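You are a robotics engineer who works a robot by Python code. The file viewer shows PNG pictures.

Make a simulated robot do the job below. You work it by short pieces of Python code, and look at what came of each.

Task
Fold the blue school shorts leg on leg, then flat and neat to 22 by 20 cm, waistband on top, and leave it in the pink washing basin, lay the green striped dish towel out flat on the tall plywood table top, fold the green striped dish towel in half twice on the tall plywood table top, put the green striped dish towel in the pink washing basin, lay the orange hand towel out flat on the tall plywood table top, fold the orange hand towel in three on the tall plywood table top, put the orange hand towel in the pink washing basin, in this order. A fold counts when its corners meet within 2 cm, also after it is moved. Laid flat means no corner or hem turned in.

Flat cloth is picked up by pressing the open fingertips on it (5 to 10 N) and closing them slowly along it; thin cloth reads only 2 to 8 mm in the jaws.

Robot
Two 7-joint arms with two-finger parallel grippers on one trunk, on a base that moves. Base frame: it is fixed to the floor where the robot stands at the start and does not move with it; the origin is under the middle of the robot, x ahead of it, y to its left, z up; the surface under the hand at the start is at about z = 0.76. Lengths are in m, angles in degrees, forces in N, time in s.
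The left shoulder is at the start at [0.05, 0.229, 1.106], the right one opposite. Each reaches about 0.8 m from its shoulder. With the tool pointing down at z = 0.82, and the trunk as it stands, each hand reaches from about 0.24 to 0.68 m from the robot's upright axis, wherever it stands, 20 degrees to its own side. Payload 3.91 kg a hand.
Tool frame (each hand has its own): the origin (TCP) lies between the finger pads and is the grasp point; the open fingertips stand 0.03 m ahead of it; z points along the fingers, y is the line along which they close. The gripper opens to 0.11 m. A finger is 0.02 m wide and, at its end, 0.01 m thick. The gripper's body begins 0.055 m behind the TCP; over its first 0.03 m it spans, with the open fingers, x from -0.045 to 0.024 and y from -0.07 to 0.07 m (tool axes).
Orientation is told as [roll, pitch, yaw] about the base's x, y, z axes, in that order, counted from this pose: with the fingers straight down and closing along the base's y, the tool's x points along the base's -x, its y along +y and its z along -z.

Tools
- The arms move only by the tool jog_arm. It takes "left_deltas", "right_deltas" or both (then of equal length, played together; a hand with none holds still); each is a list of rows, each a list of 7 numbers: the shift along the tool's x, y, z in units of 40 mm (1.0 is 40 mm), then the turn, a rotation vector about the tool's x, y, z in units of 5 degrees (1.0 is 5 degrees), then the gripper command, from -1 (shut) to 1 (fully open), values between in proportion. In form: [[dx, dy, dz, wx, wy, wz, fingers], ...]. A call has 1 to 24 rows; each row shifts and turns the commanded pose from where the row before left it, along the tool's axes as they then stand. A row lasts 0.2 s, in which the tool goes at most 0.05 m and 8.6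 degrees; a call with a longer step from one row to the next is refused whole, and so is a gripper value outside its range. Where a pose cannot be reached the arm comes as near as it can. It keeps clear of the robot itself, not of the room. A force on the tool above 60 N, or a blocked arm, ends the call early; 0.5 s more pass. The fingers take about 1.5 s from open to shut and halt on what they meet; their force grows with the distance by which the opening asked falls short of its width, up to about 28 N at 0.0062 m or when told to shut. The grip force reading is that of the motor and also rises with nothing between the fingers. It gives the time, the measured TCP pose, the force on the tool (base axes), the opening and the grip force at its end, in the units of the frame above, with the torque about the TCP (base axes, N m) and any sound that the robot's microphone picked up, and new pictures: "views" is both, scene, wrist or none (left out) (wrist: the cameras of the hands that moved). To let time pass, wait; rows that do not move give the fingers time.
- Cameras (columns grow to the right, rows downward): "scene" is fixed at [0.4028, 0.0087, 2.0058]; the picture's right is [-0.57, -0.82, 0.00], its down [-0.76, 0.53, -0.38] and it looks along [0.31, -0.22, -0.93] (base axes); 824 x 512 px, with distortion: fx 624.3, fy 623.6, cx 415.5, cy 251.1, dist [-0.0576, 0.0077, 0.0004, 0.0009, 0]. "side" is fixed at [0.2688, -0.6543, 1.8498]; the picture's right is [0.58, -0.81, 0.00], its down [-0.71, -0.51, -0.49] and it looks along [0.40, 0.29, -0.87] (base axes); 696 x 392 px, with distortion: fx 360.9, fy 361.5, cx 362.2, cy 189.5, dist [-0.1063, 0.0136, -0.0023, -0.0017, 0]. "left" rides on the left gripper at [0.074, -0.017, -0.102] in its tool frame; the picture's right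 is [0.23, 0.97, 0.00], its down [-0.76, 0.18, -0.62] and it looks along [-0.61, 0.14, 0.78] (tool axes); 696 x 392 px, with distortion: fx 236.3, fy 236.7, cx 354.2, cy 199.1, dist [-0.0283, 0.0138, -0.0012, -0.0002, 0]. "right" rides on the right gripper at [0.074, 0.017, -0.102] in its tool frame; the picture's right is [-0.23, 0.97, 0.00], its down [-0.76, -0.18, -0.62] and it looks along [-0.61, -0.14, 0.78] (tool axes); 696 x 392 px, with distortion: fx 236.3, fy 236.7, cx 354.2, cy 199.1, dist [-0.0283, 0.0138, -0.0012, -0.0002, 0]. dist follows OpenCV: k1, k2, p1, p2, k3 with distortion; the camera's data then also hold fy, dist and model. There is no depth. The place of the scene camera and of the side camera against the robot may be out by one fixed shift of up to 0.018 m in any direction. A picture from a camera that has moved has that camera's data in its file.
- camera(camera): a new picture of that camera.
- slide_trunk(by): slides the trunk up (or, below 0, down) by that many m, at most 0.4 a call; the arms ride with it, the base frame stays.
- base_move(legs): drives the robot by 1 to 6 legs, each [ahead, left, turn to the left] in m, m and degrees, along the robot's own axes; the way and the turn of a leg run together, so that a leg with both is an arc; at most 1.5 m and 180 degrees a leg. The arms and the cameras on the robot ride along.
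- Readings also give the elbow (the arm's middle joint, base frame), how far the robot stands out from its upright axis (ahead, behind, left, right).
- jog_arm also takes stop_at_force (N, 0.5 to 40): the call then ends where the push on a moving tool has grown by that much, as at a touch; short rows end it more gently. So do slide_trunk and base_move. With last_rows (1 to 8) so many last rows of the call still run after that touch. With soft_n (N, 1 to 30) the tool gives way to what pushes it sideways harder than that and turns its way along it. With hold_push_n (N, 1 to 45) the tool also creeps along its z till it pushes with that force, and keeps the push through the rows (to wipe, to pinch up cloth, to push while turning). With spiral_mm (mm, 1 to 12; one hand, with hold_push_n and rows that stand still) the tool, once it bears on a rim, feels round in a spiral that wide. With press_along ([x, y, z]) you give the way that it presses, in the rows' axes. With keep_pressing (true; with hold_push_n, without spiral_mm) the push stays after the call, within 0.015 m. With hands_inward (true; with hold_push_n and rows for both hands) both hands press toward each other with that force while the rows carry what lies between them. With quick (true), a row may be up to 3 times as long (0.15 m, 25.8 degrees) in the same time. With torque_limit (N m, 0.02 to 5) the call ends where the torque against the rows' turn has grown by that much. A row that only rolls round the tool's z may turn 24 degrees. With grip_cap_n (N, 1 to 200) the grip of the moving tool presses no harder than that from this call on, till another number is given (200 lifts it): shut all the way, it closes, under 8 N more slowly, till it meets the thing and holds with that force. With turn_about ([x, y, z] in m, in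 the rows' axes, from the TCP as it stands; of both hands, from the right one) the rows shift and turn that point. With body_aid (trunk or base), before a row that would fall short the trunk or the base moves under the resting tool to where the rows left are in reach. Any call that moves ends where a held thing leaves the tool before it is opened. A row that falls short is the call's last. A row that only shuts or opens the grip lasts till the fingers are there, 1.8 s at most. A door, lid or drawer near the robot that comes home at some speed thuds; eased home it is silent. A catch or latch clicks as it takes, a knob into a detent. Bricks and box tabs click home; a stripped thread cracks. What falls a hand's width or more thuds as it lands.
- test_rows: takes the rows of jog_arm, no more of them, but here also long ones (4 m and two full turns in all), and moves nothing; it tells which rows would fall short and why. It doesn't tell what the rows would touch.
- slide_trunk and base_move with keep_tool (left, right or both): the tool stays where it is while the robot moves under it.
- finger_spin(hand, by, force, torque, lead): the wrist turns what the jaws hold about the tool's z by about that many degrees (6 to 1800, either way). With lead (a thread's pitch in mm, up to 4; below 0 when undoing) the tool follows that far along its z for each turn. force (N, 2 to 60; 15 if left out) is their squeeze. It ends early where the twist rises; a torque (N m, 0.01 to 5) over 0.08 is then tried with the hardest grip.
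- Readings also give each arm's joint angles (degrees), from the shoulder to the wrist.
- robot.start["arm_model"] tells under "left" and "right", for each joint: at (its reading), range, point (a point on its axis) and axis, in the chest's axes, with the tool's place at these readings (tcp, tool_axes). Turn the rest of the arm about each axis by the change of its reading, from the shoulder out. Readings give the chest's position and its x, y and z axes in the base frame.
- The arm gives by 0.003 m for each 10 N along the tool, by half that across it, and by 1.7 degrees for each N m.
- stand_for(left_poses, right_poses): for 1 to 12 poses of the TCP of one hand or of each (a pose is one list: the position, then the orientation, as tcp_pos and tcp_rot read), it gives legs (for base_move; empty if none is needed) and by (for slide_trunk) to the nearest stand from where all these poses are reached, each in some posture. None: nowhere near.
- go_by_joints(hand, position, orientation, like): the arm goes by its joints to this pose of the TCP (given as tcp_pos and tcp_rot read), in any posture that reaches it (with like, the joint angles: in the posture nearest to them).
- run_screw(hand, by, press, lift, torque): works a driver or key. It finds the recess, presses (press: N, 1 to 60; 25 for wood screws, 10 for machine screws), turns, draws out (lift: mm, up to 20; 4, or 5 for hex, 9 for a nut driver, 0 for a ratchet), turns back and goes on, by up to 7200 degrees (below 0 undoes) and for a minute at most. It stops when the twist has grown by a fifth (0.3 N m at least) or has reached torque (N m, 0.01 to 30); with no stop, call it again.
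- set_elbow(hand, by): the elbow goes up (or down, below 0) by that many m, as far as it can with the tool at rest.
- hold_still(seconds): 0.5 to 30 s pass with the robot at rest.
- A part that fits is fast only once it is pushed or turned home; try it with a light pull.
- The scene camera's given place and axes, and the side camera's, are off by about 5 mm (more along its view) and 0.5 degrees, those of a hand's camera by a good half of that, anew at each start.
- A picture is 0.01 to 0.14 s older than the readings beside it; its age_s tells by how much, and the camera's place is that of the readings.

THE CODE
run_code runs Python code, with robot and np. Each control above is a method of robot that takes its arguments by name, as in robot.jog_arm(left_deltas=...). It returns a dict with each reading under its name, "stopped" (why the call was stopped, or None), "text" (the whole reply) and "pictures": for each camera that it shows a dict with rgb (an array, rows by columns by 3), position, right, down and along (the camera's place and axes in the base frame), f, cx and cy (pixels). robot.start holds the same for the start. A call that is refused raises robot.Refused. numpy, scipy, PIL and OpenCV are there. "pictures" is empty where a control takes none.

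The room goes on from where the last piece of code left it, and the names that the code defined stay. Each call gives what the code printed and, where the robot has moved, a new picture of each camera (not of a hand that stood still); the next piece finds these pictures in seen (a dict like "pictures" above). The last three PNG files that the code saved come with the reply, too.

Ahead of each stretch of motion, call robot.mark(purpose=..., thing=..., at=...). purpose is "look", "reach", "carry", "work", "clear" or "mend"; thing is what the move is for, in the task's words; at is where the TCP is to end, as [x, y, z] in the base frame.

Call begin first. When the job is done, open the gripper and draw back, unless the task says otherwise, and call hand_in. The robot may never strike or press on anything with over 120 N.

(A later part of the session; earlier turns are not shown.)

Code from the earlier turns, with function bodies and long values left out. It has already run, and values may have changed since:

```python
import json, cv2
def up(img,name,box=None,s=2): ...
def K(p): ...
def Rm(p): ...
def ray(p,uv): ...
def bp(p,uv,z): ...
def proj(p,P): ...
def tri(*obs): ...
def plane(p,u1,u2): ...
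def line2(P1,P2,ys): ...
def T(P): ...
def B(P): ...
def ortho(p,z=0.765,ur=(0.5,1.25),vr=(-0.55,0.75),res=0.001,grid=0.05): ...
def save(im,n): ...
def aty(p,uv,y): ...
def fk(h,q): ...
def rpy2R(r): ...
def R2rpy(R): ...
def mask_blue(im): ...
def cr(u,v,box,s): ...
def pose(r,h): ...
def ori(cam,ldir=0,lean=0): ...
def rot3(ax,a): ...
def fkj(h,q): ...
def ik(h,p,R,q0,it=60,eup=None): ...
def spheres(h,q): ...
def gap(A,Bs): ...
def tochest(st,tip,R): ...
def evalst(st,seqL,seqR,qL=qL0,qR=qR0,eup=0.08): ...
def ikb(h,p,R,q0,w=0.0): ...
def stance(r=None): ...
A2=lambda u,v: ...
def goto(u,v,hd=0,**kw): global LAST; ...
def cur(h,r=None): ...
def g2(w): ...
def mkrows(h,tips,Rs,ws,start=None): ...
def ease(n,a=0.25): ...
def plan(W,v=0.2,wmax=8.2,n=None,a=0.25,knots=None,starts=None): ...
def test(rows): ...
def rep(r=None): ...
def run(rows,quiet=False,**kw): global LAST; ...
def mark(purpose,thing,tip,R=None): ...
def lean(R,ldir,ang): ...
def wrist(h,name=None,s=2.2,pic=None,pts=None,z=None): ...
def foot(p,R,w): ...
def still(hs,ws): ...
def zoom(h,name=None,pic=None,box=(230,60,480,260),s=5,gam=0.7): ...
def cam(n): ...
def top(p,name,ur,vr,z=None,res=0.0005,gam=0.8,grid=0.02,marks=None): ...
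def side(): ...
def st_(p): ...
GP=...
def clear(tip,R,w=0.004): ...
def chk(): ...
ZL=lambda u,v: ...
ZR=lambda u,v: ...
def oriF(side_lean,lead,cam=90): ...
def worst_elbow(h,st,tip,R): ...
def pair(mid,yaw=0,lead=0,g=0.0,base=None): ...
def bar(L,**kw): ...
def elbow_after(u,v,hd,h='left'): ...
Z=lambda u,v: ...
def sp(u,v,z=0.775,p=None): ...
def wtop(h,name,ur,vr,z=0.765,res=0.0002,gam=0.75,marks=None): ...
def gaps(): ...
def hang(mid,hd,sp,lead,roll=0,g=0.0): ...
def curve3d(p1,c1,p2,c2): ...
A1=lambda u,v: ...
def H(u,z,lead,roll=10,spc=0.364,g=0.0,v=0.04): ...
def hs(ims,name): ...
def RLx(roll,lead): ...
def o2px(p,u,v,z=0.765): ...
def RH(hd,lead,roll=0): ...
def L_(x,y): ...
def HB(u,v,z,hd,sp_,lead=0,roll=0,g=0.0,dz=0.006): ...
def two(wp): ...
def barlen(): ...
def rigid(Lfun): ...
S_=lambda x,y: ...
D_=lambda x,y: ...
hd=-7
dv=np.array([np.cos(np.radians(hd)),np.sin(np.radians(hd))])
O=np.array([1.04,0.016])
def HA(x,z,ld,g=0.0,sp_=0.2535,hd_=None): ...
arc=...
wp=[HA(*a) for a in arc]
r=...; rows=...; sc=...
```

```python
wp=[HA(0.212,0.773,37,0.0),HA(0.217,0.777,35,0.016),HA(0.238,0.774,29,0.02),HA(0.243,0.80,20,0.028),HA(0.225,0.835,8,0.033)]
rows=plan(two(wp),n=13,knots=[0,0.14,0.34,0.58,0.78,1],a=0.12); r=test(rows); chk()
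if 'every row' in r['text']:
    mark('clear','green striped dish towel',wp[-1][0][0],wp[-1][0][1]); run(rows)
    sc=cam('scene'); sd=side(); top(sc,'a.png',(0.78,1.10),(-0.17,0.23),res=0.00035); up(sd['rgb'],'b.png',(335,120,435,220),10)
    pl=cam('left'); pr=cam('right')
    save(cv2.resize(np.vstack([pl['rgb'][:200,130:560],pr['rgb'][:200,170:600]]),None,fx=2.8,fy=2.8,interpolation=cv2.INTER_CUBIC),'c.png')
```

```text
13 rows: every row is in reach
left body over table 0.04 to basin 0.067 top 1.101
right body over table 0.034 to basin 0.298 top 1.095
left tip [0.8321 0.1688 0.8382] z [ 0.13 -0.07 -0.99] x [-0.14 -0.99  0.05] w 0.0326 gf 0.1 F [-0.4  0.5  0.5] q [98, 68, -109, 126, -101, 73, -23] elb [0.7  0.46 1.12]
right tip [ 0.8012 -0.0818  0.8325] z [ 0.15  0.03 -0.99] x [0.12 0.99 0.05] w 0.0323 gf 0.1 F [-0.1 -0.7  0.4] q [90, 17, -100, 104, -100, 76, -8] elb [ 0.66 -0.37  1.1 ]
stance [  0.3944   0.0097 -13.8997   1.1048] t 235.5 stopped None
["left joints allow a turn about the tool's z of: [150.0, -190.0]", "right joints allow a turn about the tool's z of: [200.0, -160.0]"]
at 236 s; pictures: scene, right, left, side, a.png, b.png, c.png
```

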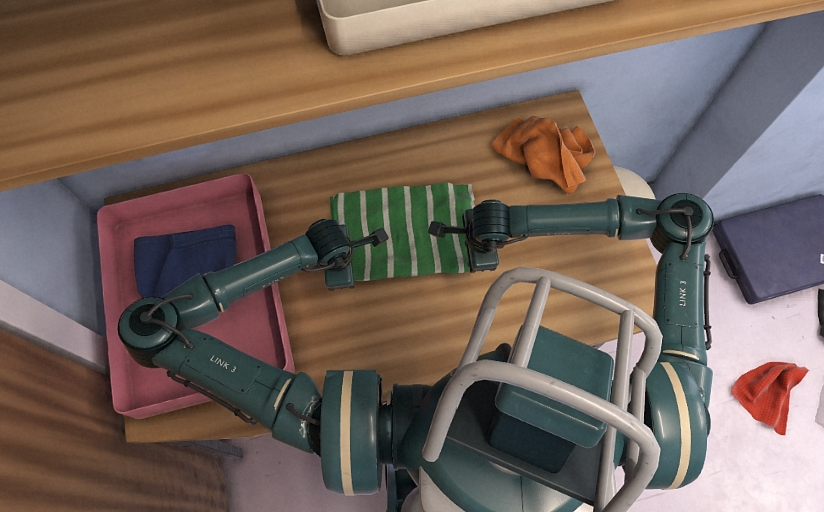

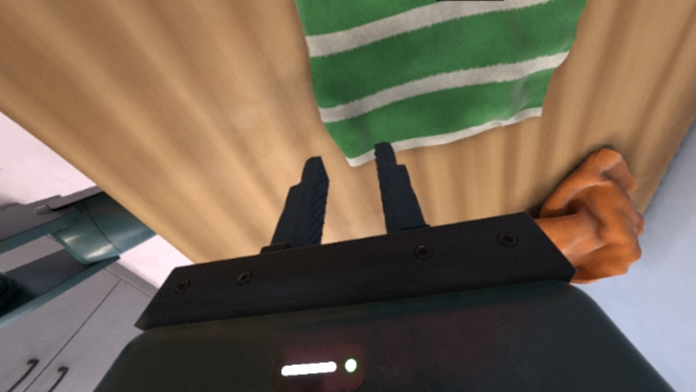

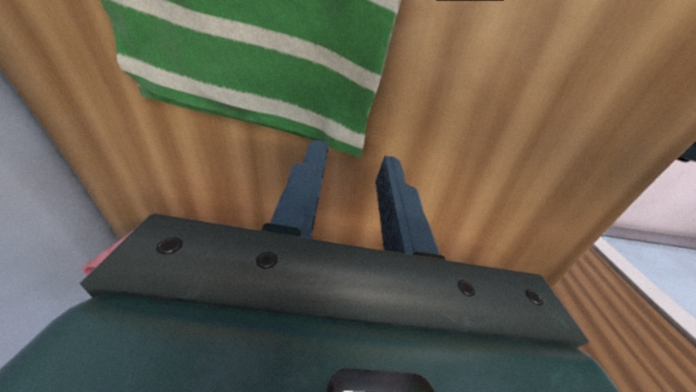

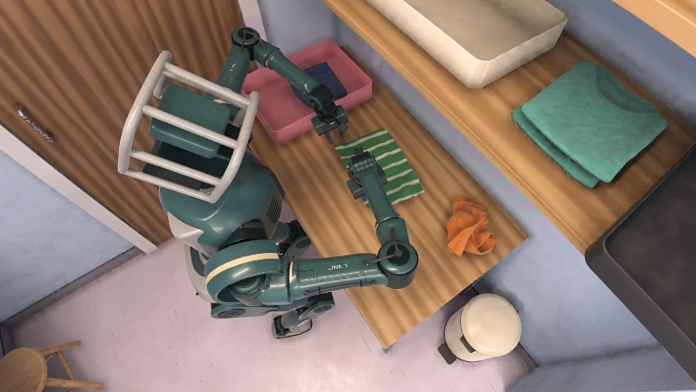

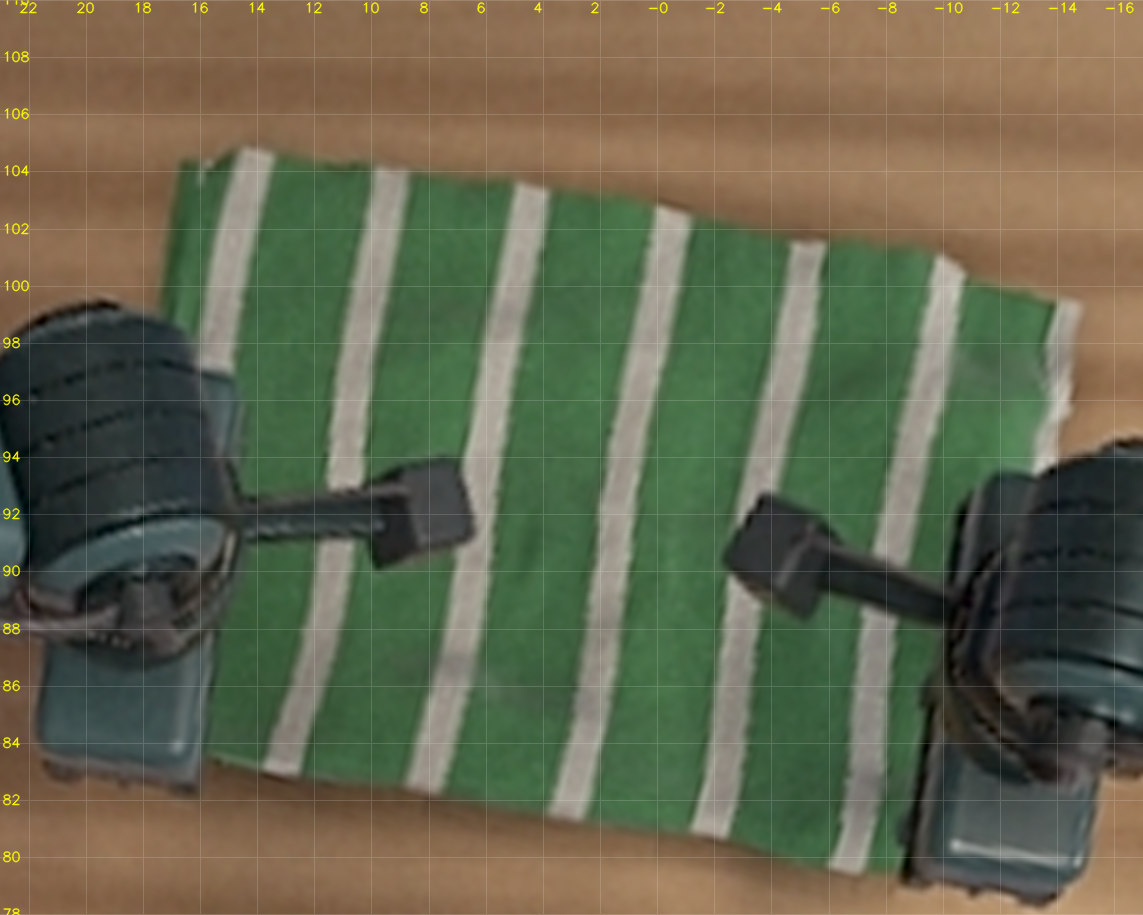

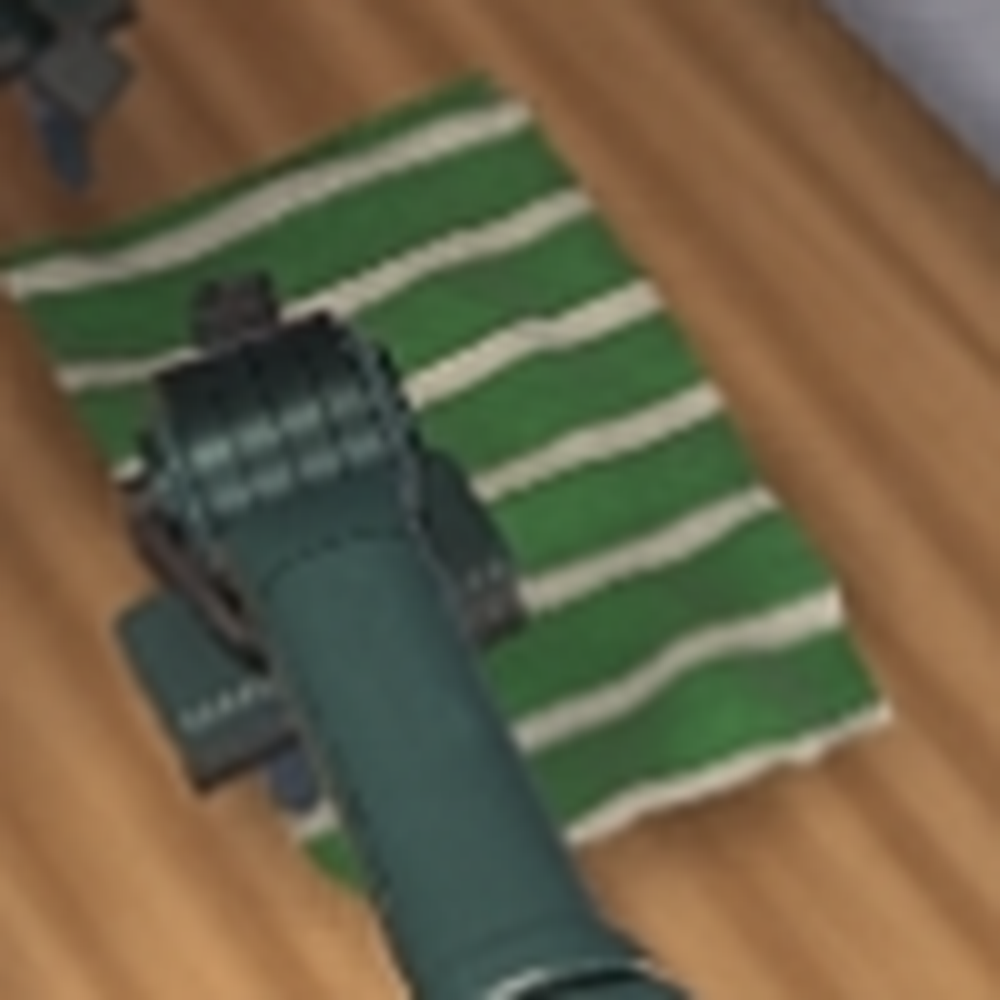

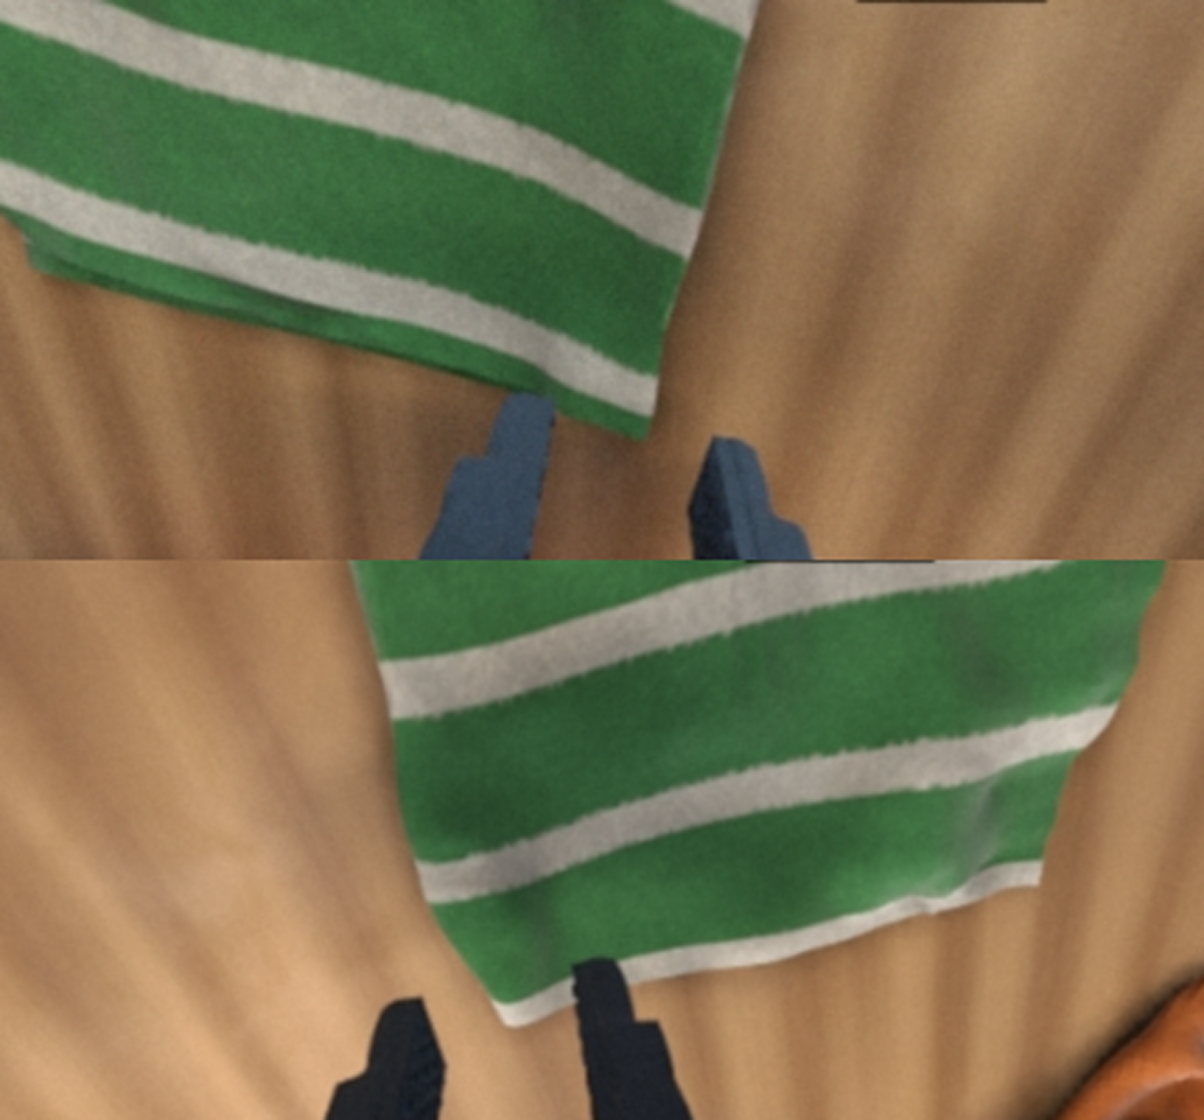

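```python
a=top(pl,None,(0.80,1.07),(0.09,0.22),z=0.768,res=0.0003,grid=0.01); b=top(pr,None,(0.77,1.04),(-0.17,-0.04),z=0.762,res=0.0003,grid=0.01)
hs([a,b],'a.png')
X,e=tri((pl,(361.5,156)),(sd,(335,144.5))); print(T(X),e)
```

```text
[0.832  0.1829 0.7909] [0.002, 0.002]
at 236 s; pictures: a.png
```

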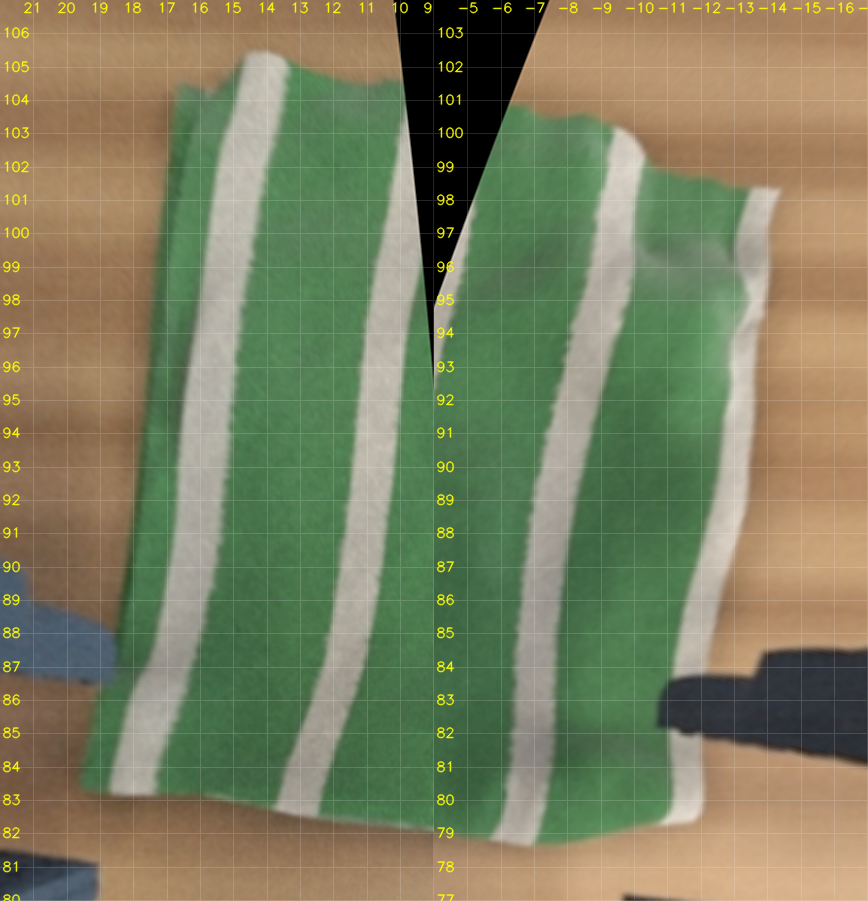

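```python
h2=-8.7
RLf=ori(h2,h2,5); RRn=ori(h2,h2+180,8)
W={'left':[([0.94,0.12,0.83],ori(-55,h2,1),0.036),([0.968,0.014,0.795],RLf,0.036)],'right':[([0.80,-0.05,0.825],ori(35,h2+180,8),0.036),([0.831,0.036,0.792],RRn,0.036)]}
rows=plan(W,v=0.17); r=test(rows); gaps(); chk()
```

```text
14 rows: every row is in reach
gap min -0.007 ik err 0.0 end q [  88.   21. -105.   64.  -81.   79.   46.] [  80.   -8.  -97.   78. -107.   82.   82.]
left body over table 0.118 to basin 0.109 top 1.102
right body over table 0.11 to basin 0.2 top 1.096
at 236 s; pictures: scene, side
```

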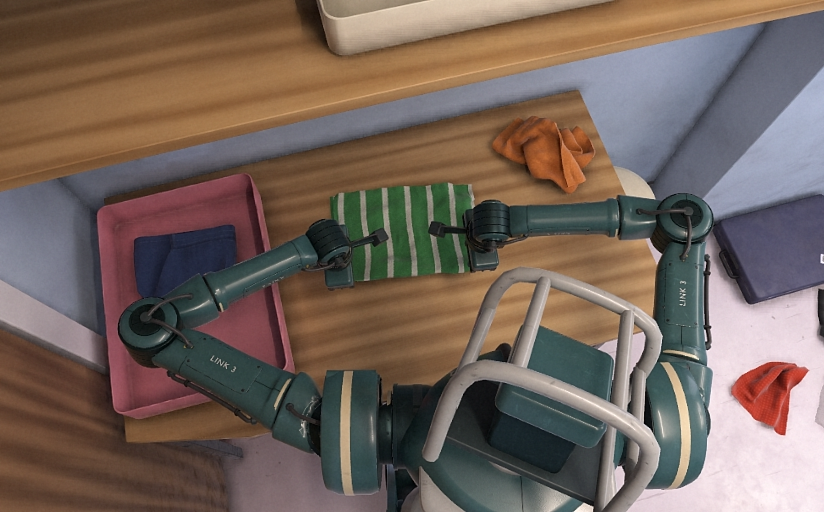

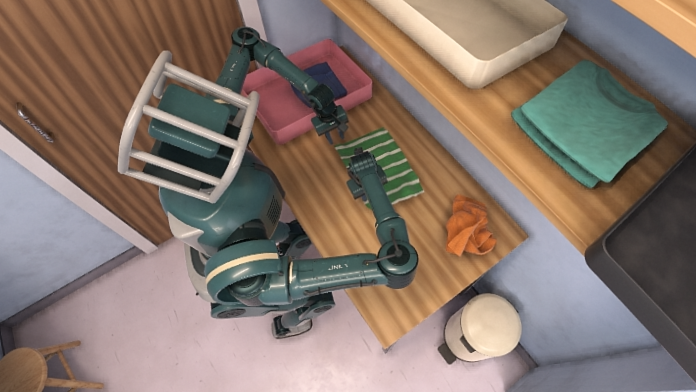

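```python
print(GP)
def gapwho(pl_,pr_):
    st=stance()[0]; ql,_=ikb('left',*tochest(st,*pl_),np.array([88,21,-105,64,-81,79,46.])); qr,_=ikb('right',*tochest(st,*pr_),np.array([80,-8,-97,78,-107,82,82.]))
    A=spheres('left',ql); Bq=spheres('right',qr); return A,Bq
A,Bq=gapwho(([0.968,0.014,0.795],RLf),([0.831,0.036,0.792],RRn))
```

```text
[[-0.045  -0.07   -0.085 ]
 [-0.045  -0.07   -0.1   ]
 [-0.045  -0.07   -0.115 ]
 [-0.045  -0.07   -0.135 ]
 [-0.045  -0.035  -0.085 ]
 [-0.045  -0.035  -0.1   ]
 [-0.045  -0.035  -0.115 ]
 [-0.045  -0.035  -0.135 ]
 [-0.045   0.     -0.085 ]
 [-0.045   0.     -0.1   ]
 [-0.045   0.     -0.115 ]
 [-0.045   0.     -0.135 ]
 [-0.045   0.035  -0.085 ]
 [-0.045   0.035  -0.1   ]
 [-0.045   0.035  -0.115 ]
 [-0.045   0.035  -0.135 ]
 [-0.045   0.07   -0.085 ]
 [-0.045   0.07   -0.1   ]
 [-0.045   0.07   -0.115 ]
 [-0.045   0.07   -0.135 ]
 [ 0.024  -0.07   -0.085 ]
 [ 0.024  -0.07   -0.1   ]
 [ 0.024  -0.07   -0.115 ]
 [ 0.024  -0.07   -0.135 ]
 [ 0.024  -0.035  -0.085 ]
 [ 0.024  -0.035  -0.1   ]
 [ 0.024  -0.035  -0.115 ]
 [ 0.024  -0.035  -0.135 ]
 [ 0.024   0.     -0.085 ]
 [ 0.024   0.     -0.1   ]
 [ 0.024   0.     -0.115 ]
 [ 0.024   0.     -0.135 ]
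 [ 0.024   0.035  -0.085 ]
 [ 0.024   0.035  -0.1   ]
 [ 0.024   0.035  -0.115 ]
 [ 0.024   0.035  -0.135 ]
 [ 0.024   0.07   -0.085 ]
 [ 0.024   0.07   -0.1   ]
 [ 0.024   0.07   -0.115 ]
 [ 0.024   0.07   -0.135 ]
 [ 0.06   -0.034  -0.118 ]
 [ 0.06   -0.034  -0.155 ]
 [ 0.06    0.034  -0.118 ]
 [ 0.06    0.034  -0.155 ]
 [ 0.092  -0.034  -0.118 ]
 [ 0.092  -0.034  -0.155 ]
 [ 0.092   0.034  -0.118 ]
 [ 0.092   0.034  -0.155 ]
 [-0.062  -0.025  -0.125 ]
 [-0.062  -0.025  -0.165 ]
 [-0.062   0.025  -0.125 ]
 [-0.062   0.025  -0.165 ]
 [ 0.045   0.     -0.16  ]
 [ 0.045   0.     -0.19  ]
 [ 0.045   0.     -0.22  ]
 [ 0.045   0.     -0.26  ]
 [ 0.0318  0.0318 -0.16  ]
 [ 0.0318  0.0318 -0.19  ]
 [ 0.0318  0.0318 -0.22  ]
 [ 0.0318  0.0318 -0.26  ]
 [ 0.      0.045  -0.16  ]
 [ 0.      0.045  -0.19  ]
 [ 0.      0.045  -0.22  ]
 [ 0.      0.045  -0.26  ]
 [-0.0318  0.0318 -0.16  ]
 [-0.0318  0.0318 -0.19  ]
 [-0.0318  0.0318 -0.22  ]
 [-0.0318  0.0318 -0.26  ]
 [-0.045   0.     -0.16  ]
 [-0.045   0.     -0.19  ]
 [-0.045   0.     -0.22  ]
 [-0.045   0.     -0.26  ]
 [-0.0318 -0.0318 -0.16  ]
 [-0.0318 -0.0318 -0.19  ]
 [-0.0318 -0.0318 -0.22  ]
 [-0.0318 -0.0318 -0.26  ]
 [-0.     -0.045  -0.16  ]
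 [-0.     -0.045  -0.19  ]
 [-0.     -0.045  -0.22  ]
 [-0.     -0.045  -0.26  ]
 [ 0.0318 -0.0318 -0.16  ]
 [ 0.0318 -0.0318 -0.19  ]
 [ 0.0318 -0.0318 -0.22  ]
 [ 0.0318 -0.0318 -0.26  ]]
at 236 s; pictures: none, as the robot has not moved
```

```python
RLf=ori(h2,h2,6); RRn=ori(h2,h2+180,9)
W={'left':[([0.955,0.115,0.83],ori(-55,h2,2),0.036),([0.977,0.013,0.795],RLf,0.036)],'right':[([0.795,-0.055,0.825],ori(35,h2+180,9),0.036),([0.831,0.036,0.792],RRn,0.036)]}
rows=plan(W,v=0.17); r=test(rows); gaps()
if 'every row' in r['text']:
    mark('reach','green striped dish towel',[0.977,0.013,0.765],RLf); run(rows)
    pl=cam('left'); pr=cam('right'); sc=cam('scene')
    tl,Rl=cur('left'); tr_,Rr_=cur('right')
    a=top(pl,'a.png',(0.93,1.07),(-0.17,0.19),z=0.768,res=0.00028,grid=0.01,marks=foot(np.r_[tl[:2],0.764],Rl,0.036))
    b=top(pr,'b.png',(0.77,0.91),(-0.15,0.21),z=0.762,res=0.00028,grid=0.01,marks=foot(np.r_[tr_[:2],0.764],Rr_,0.036))
    zoom('left',name='c.png',pic=pl,box=(420,0,696,200),s=4.5,gam=0.7)
```

```text
14 rows: every row is in reach
gap min 0.007 ik err 0.0 end q [  88.   19. -105.   59.  -79.   80.   43.] [  80.   -7.  -96.   79. -108.   82.   83.]
left tip [0.9782 0.014  0.795 ] z [-0.11  0.01 -0.99] x [ 0.98 -0.15 -0.11] w 0.0354 gf 0.0 F [ 0.  -0.1  0.2] q [86, 19, -103, 58, -81, 80, 43] elb [0.81 0.23 1.09]
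right tip [0.8309 0.0363 0.7908] z [ 0.15 -0.03 -0.99] x [ 0.98 -0.15  0.15] w 0.0354 gf 0.1 F [ 0.  -0.4  0.4] q [79, -8, -96, 78, -109, 82, 83] elb [ 0.69 -0.24  1.05]
stance [  0.3944   0.0099 -13.8997   1.1074] t 238.7 stopped None
["left joints allow a turn about the tool's z of: [210.0, -130.0]", "right joints allow a turn about the tool's z of: [110.0, -250.0]"]
at 239 s; pictures: scene, right, left, side, a.png, b.png, c.png
```

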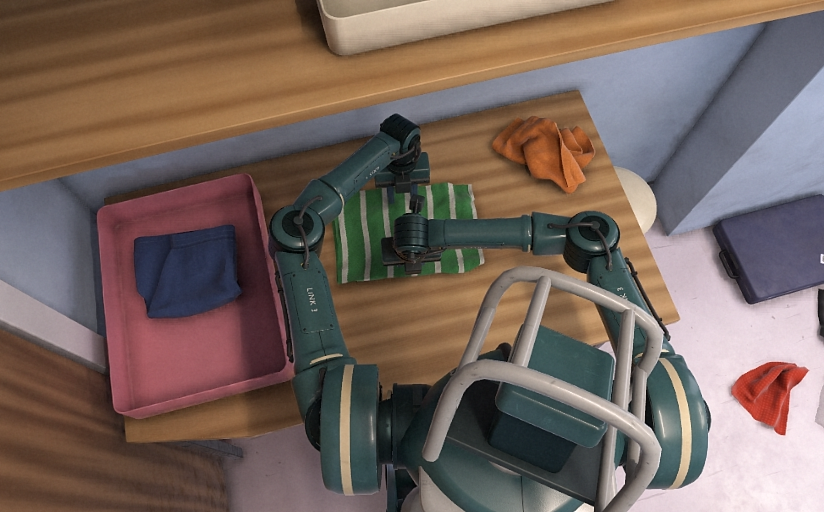

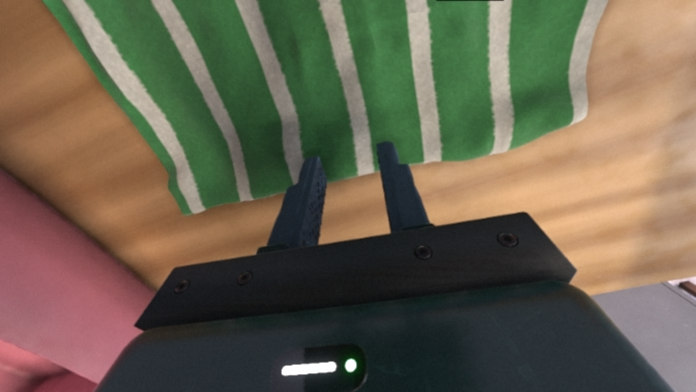

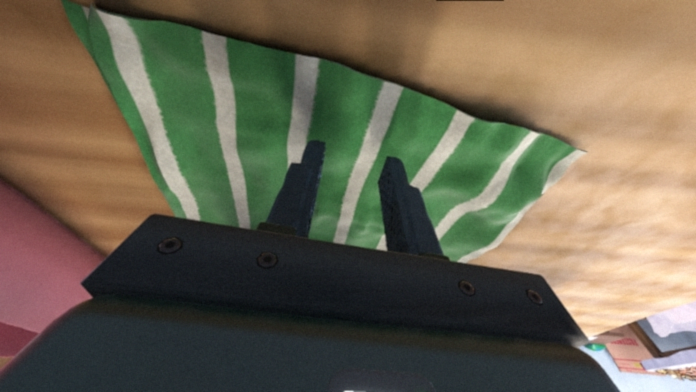

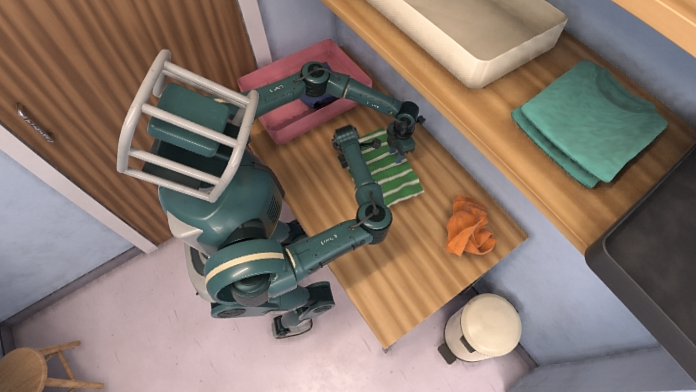

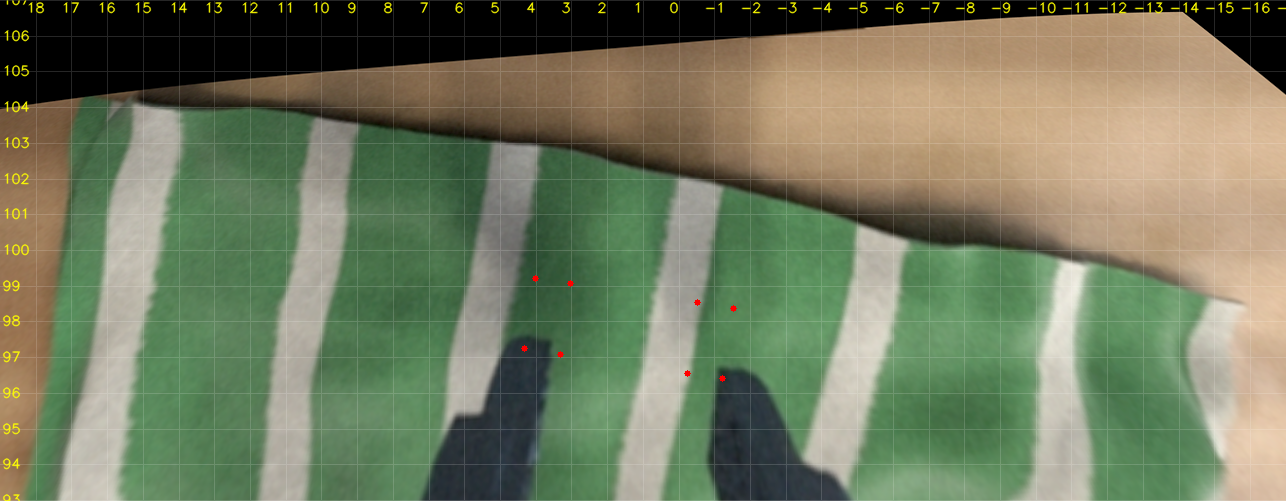

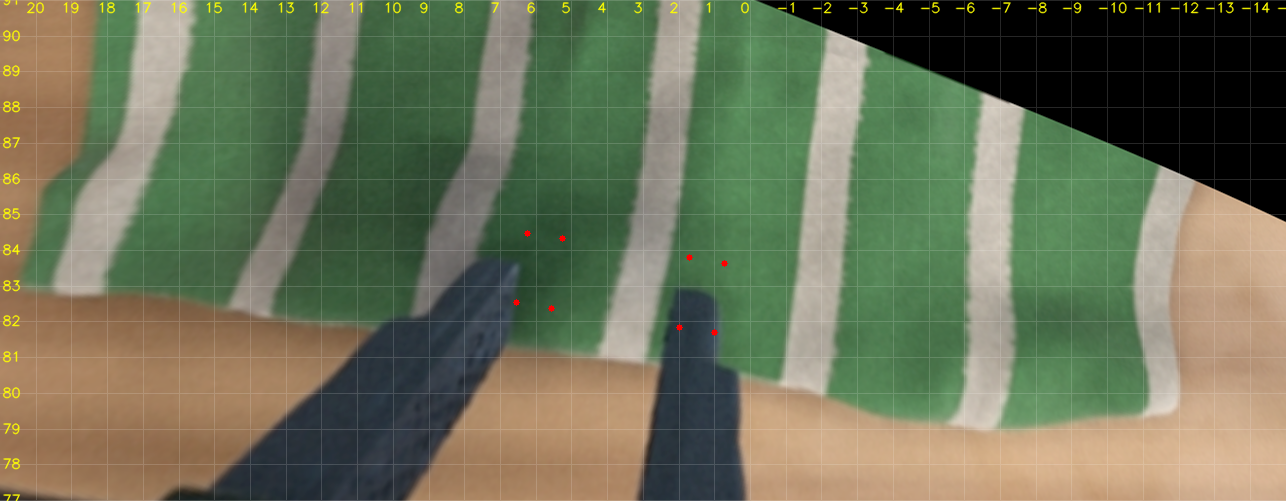

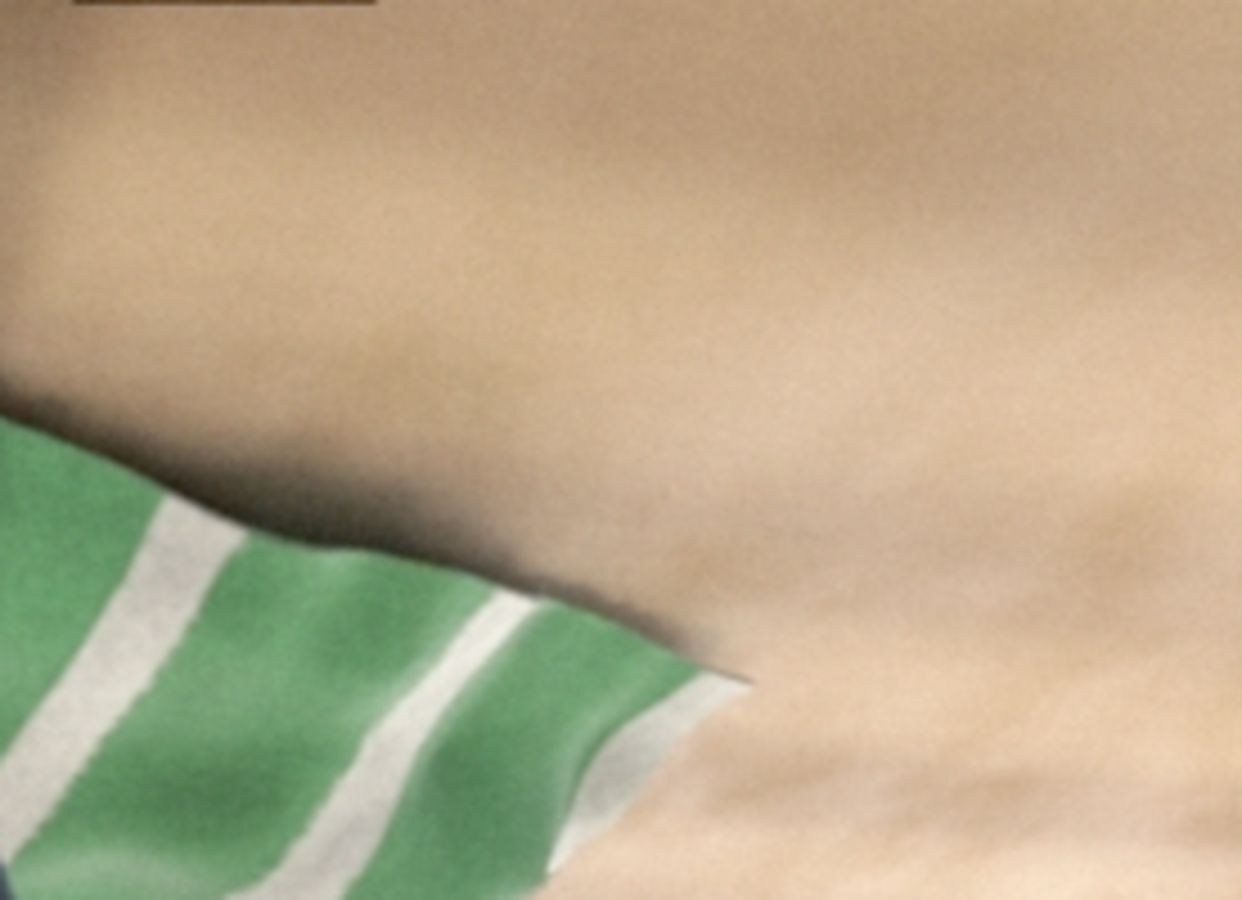

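```python
Rlook=ori(-72,-72,28)
W={'right':[([0.85,-0.06,0.805],ori(-40,-110,14),0.036),([0.915,-0.155,0.79],Rlook,0.036)]}
rows=plan(W,v=0.17); r=test(rows); gaps(); chk()
if 'every row' in r['text']:
    mark('look','green striped dish towel',[0.915,-0.155,0.79],Rlook); run(rows)
    pr=zoom('right',name='c.png',box=(300,100,560,260),s=5,gam=0.6)
```

```text
11 rows: every row is in reach
gap min 0.006 ik err 0.0 end q [  86.   19. -103.   58.  -81.   80.   43.] [ 71.  12. -75.  48. -82.  85.  90.]
right body over table 0.091 to basin 0.208 top 1.068
left tip [0.978  0.0137 0.7951] z [-0.11  0.01 -0.99] x [ 0.98 -0.15 -0.11] w 0.0354 gf 0.0 F [-0.   0.1  0.1] q [88, 19, -106, 58, -78, 79, 43] elb [0.81 0.23 1.09]
right tip [ 0.9152 -0.1566  0.7907] z [-0.14  0.45 -0.88] x [ 0.28 -0.84 -0.47] w 0.0354 gf 0.1 F [ 0.7  0.1 -0.8] q [72, 13, -77, 49, -80, 84, 90] elb [ 0.66 -0.35  1.02]
stance [  0.3943   0.0097 -13.8997   1.104 ] t 241.3 stopped None
["right joints allow a turn about the tool's z of: [80.0, -260.0]"]
at 241 s; pictures: scene, right, side, c.png
```

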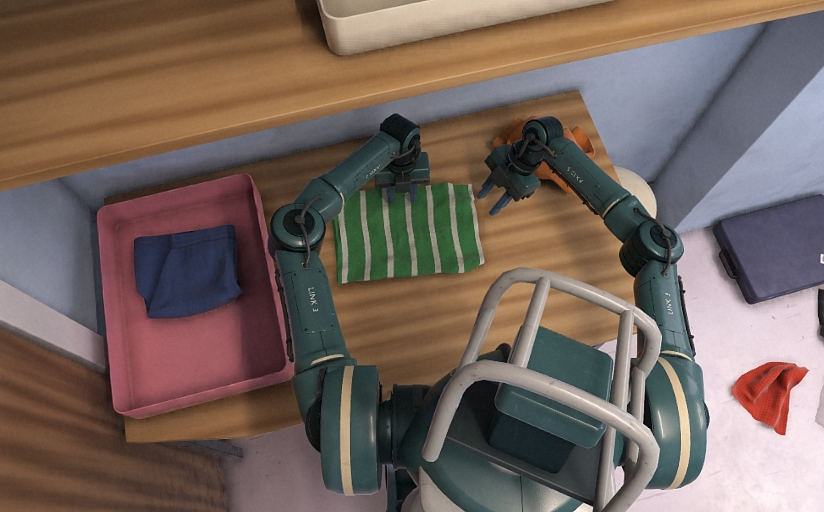

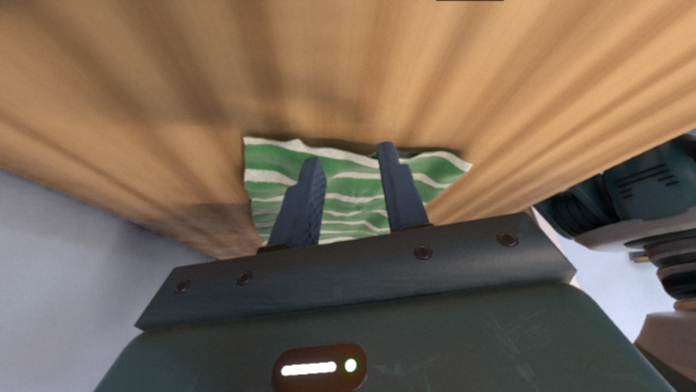

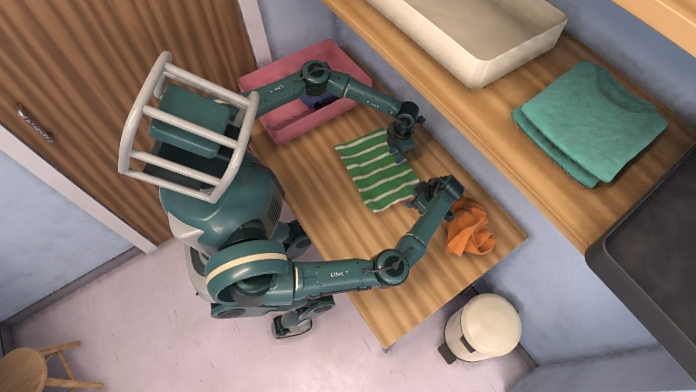

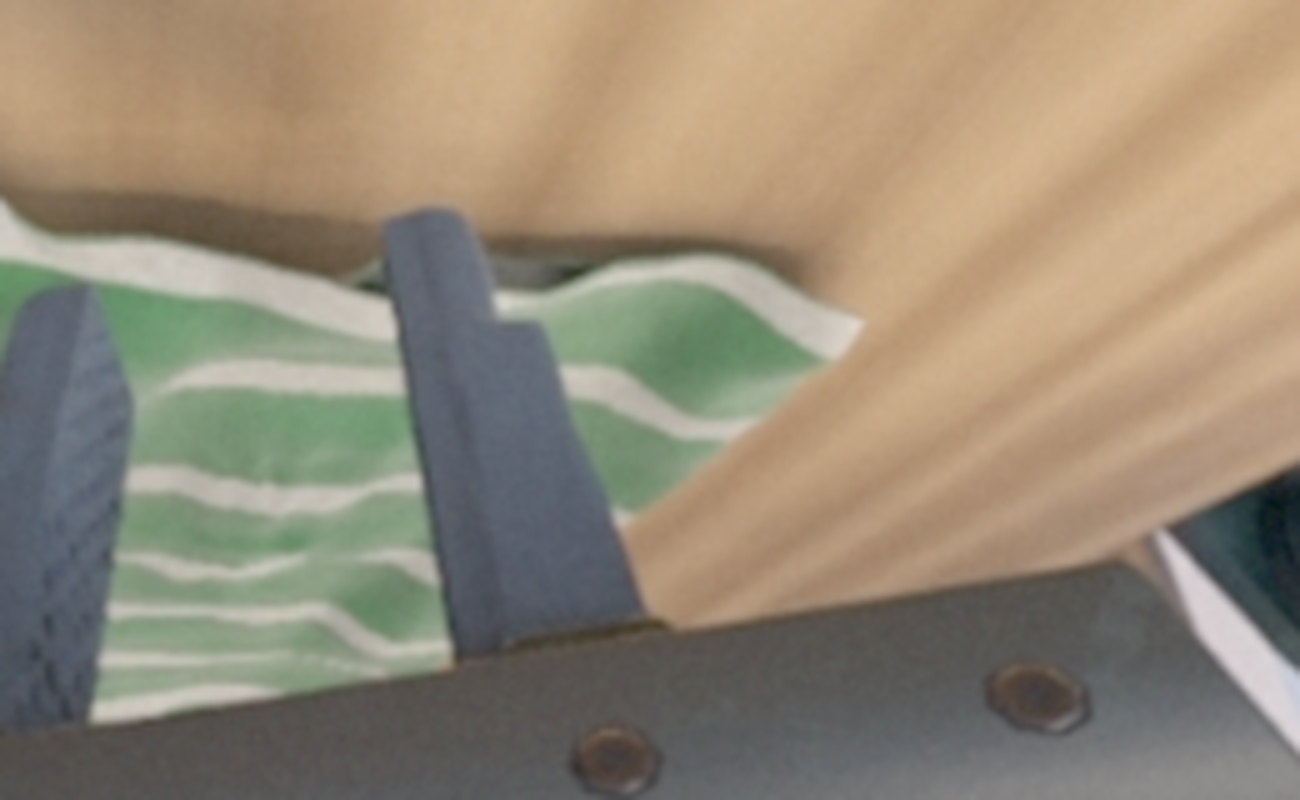

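```python
zoom('right',name='c.png',pic=pr,box=(230,115,410,200),s=7.5,gam=0.5)
top(pr,'a.png',(0.78,1.02),(-0.17,-0.03),z=0.758,res=0.00025,grid=0.01,gam=0.5)
sc=cam('scene'); sd=side(); SG2=sc
hs([top(sc,None,(0.78,1.04),(-0.17,0.0),res=0.0003,grid=0.01),top(sd,None,(0.78,1.04),(-0.17,0.0),res=0.0003,grid=0.01)],'b.png')
```

```text
at 241 s; pictures: c.png, a.png, b.png
```

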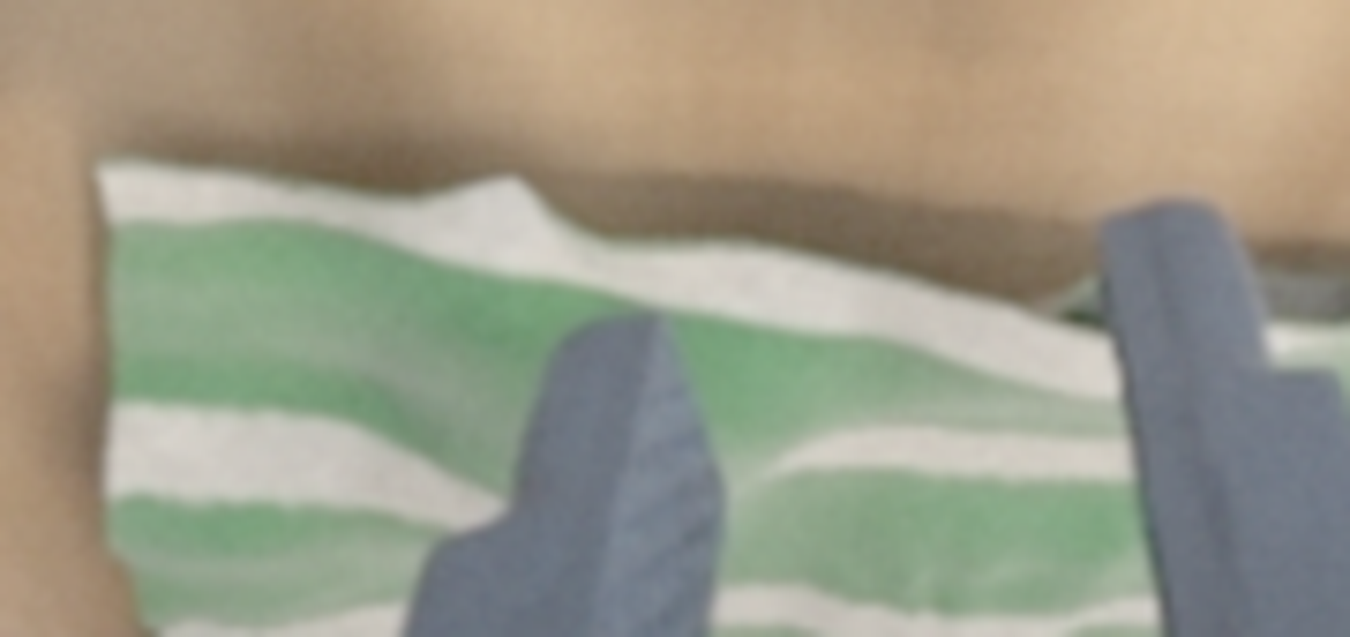

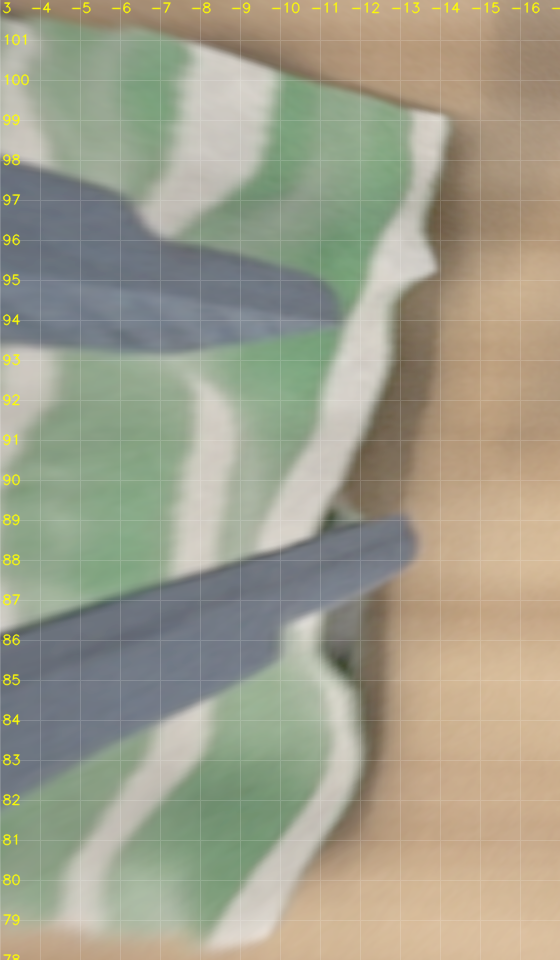

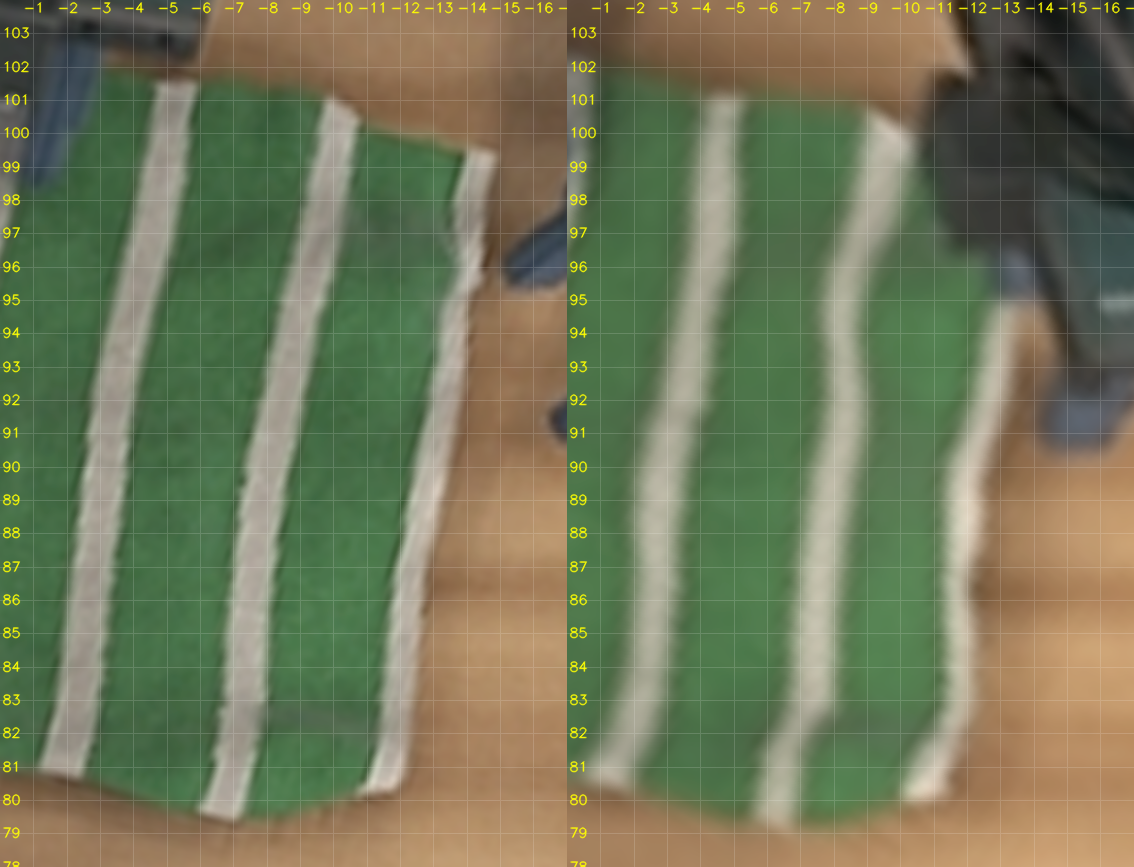

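```python
W={'right':[([0.85,-0.055,0.805],ori(-38,-120,13),0.036),([0.831,0.028,0.79],RRn,0.036),([0.831,0.033,0.766],RRn,0.036)],
   'left':[([0.978,0.013,0.795],RLf,0.036),([0.978,0.011,0.79],RLf,0.036),([0.978,0.0095,0.772],RLf,0.036)]}
rows=plan(W,v=0.17); r=test(rows); gaps()
if 'every row' in r['text']:
    mark('reach','green striped dish towel',[0.831,0.033,0.76],RRn); run(rows)
    a=cam('left')['rgb'][90:230,270:440]; b=cam('right')['rgb'][90:230,260:430]
    save(cv2.resize(np.hstack([a,b]),None,fx=4,fy=4,interpolation=cv2.INTER_CUBIC),'a.png')
    pl=cam('left'); pr=cam('right'); tl,Rl=cur('left'); tr_,Rr_=cur('right')
    a=top(pl,None,(0.94,1.04),(-0.04,0.06),z=0.770,res=0.00015,grid=0.01,marks=foot(tl,Rl,0.036)); b=top(pr,None,(0.79,0.89),(-0.015,0.085),z=0.764,res=0.00015,grid=0.01,marks=foot(tr_,Rr_,0.036)); hs([a,b],'b.png')
```

```text
12 rows: every row is in reach
gap min 0.008 ik err 0.0 end q [  86.   17. -107.   56.  -79.   77.   42.] [  77.   -7.  -98.   77. -110.   80.   83.]
left tip [0.9779 0.0091 0.7717] z [-0.1   0.02 -0.99] x [ 0.98 -0.15 -0.11] w 0.0354 gf 0.0 F [-0.1  0.1  0.5] q [86, 17, -107, 55, -79, 78, 42] elb [0.81 0.22 1.08]
right tip [0.8312 0.0334 0.7643] z [ 0.16 -0.03 -0.99] x [ 0.98 -0.15  0.16] w 0.0354 gf 0.1 F [-0.2 -0.2  0.7] q [78, -8, -99, 77, -110, 80, 83] elb [ 0.69 -0.24  1.04]
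stance [  0.3944   0.0098 -13.8997   1.104 ] t 244.1 stopped None
["left joints allow a turn about the tool's z of: [210.0, -130.0]", "right joints allow a turn about the tool's z of: [110.0, -250.0]"]
at 244 s; pictures: scene, right, left, side, a.png, b.png
```

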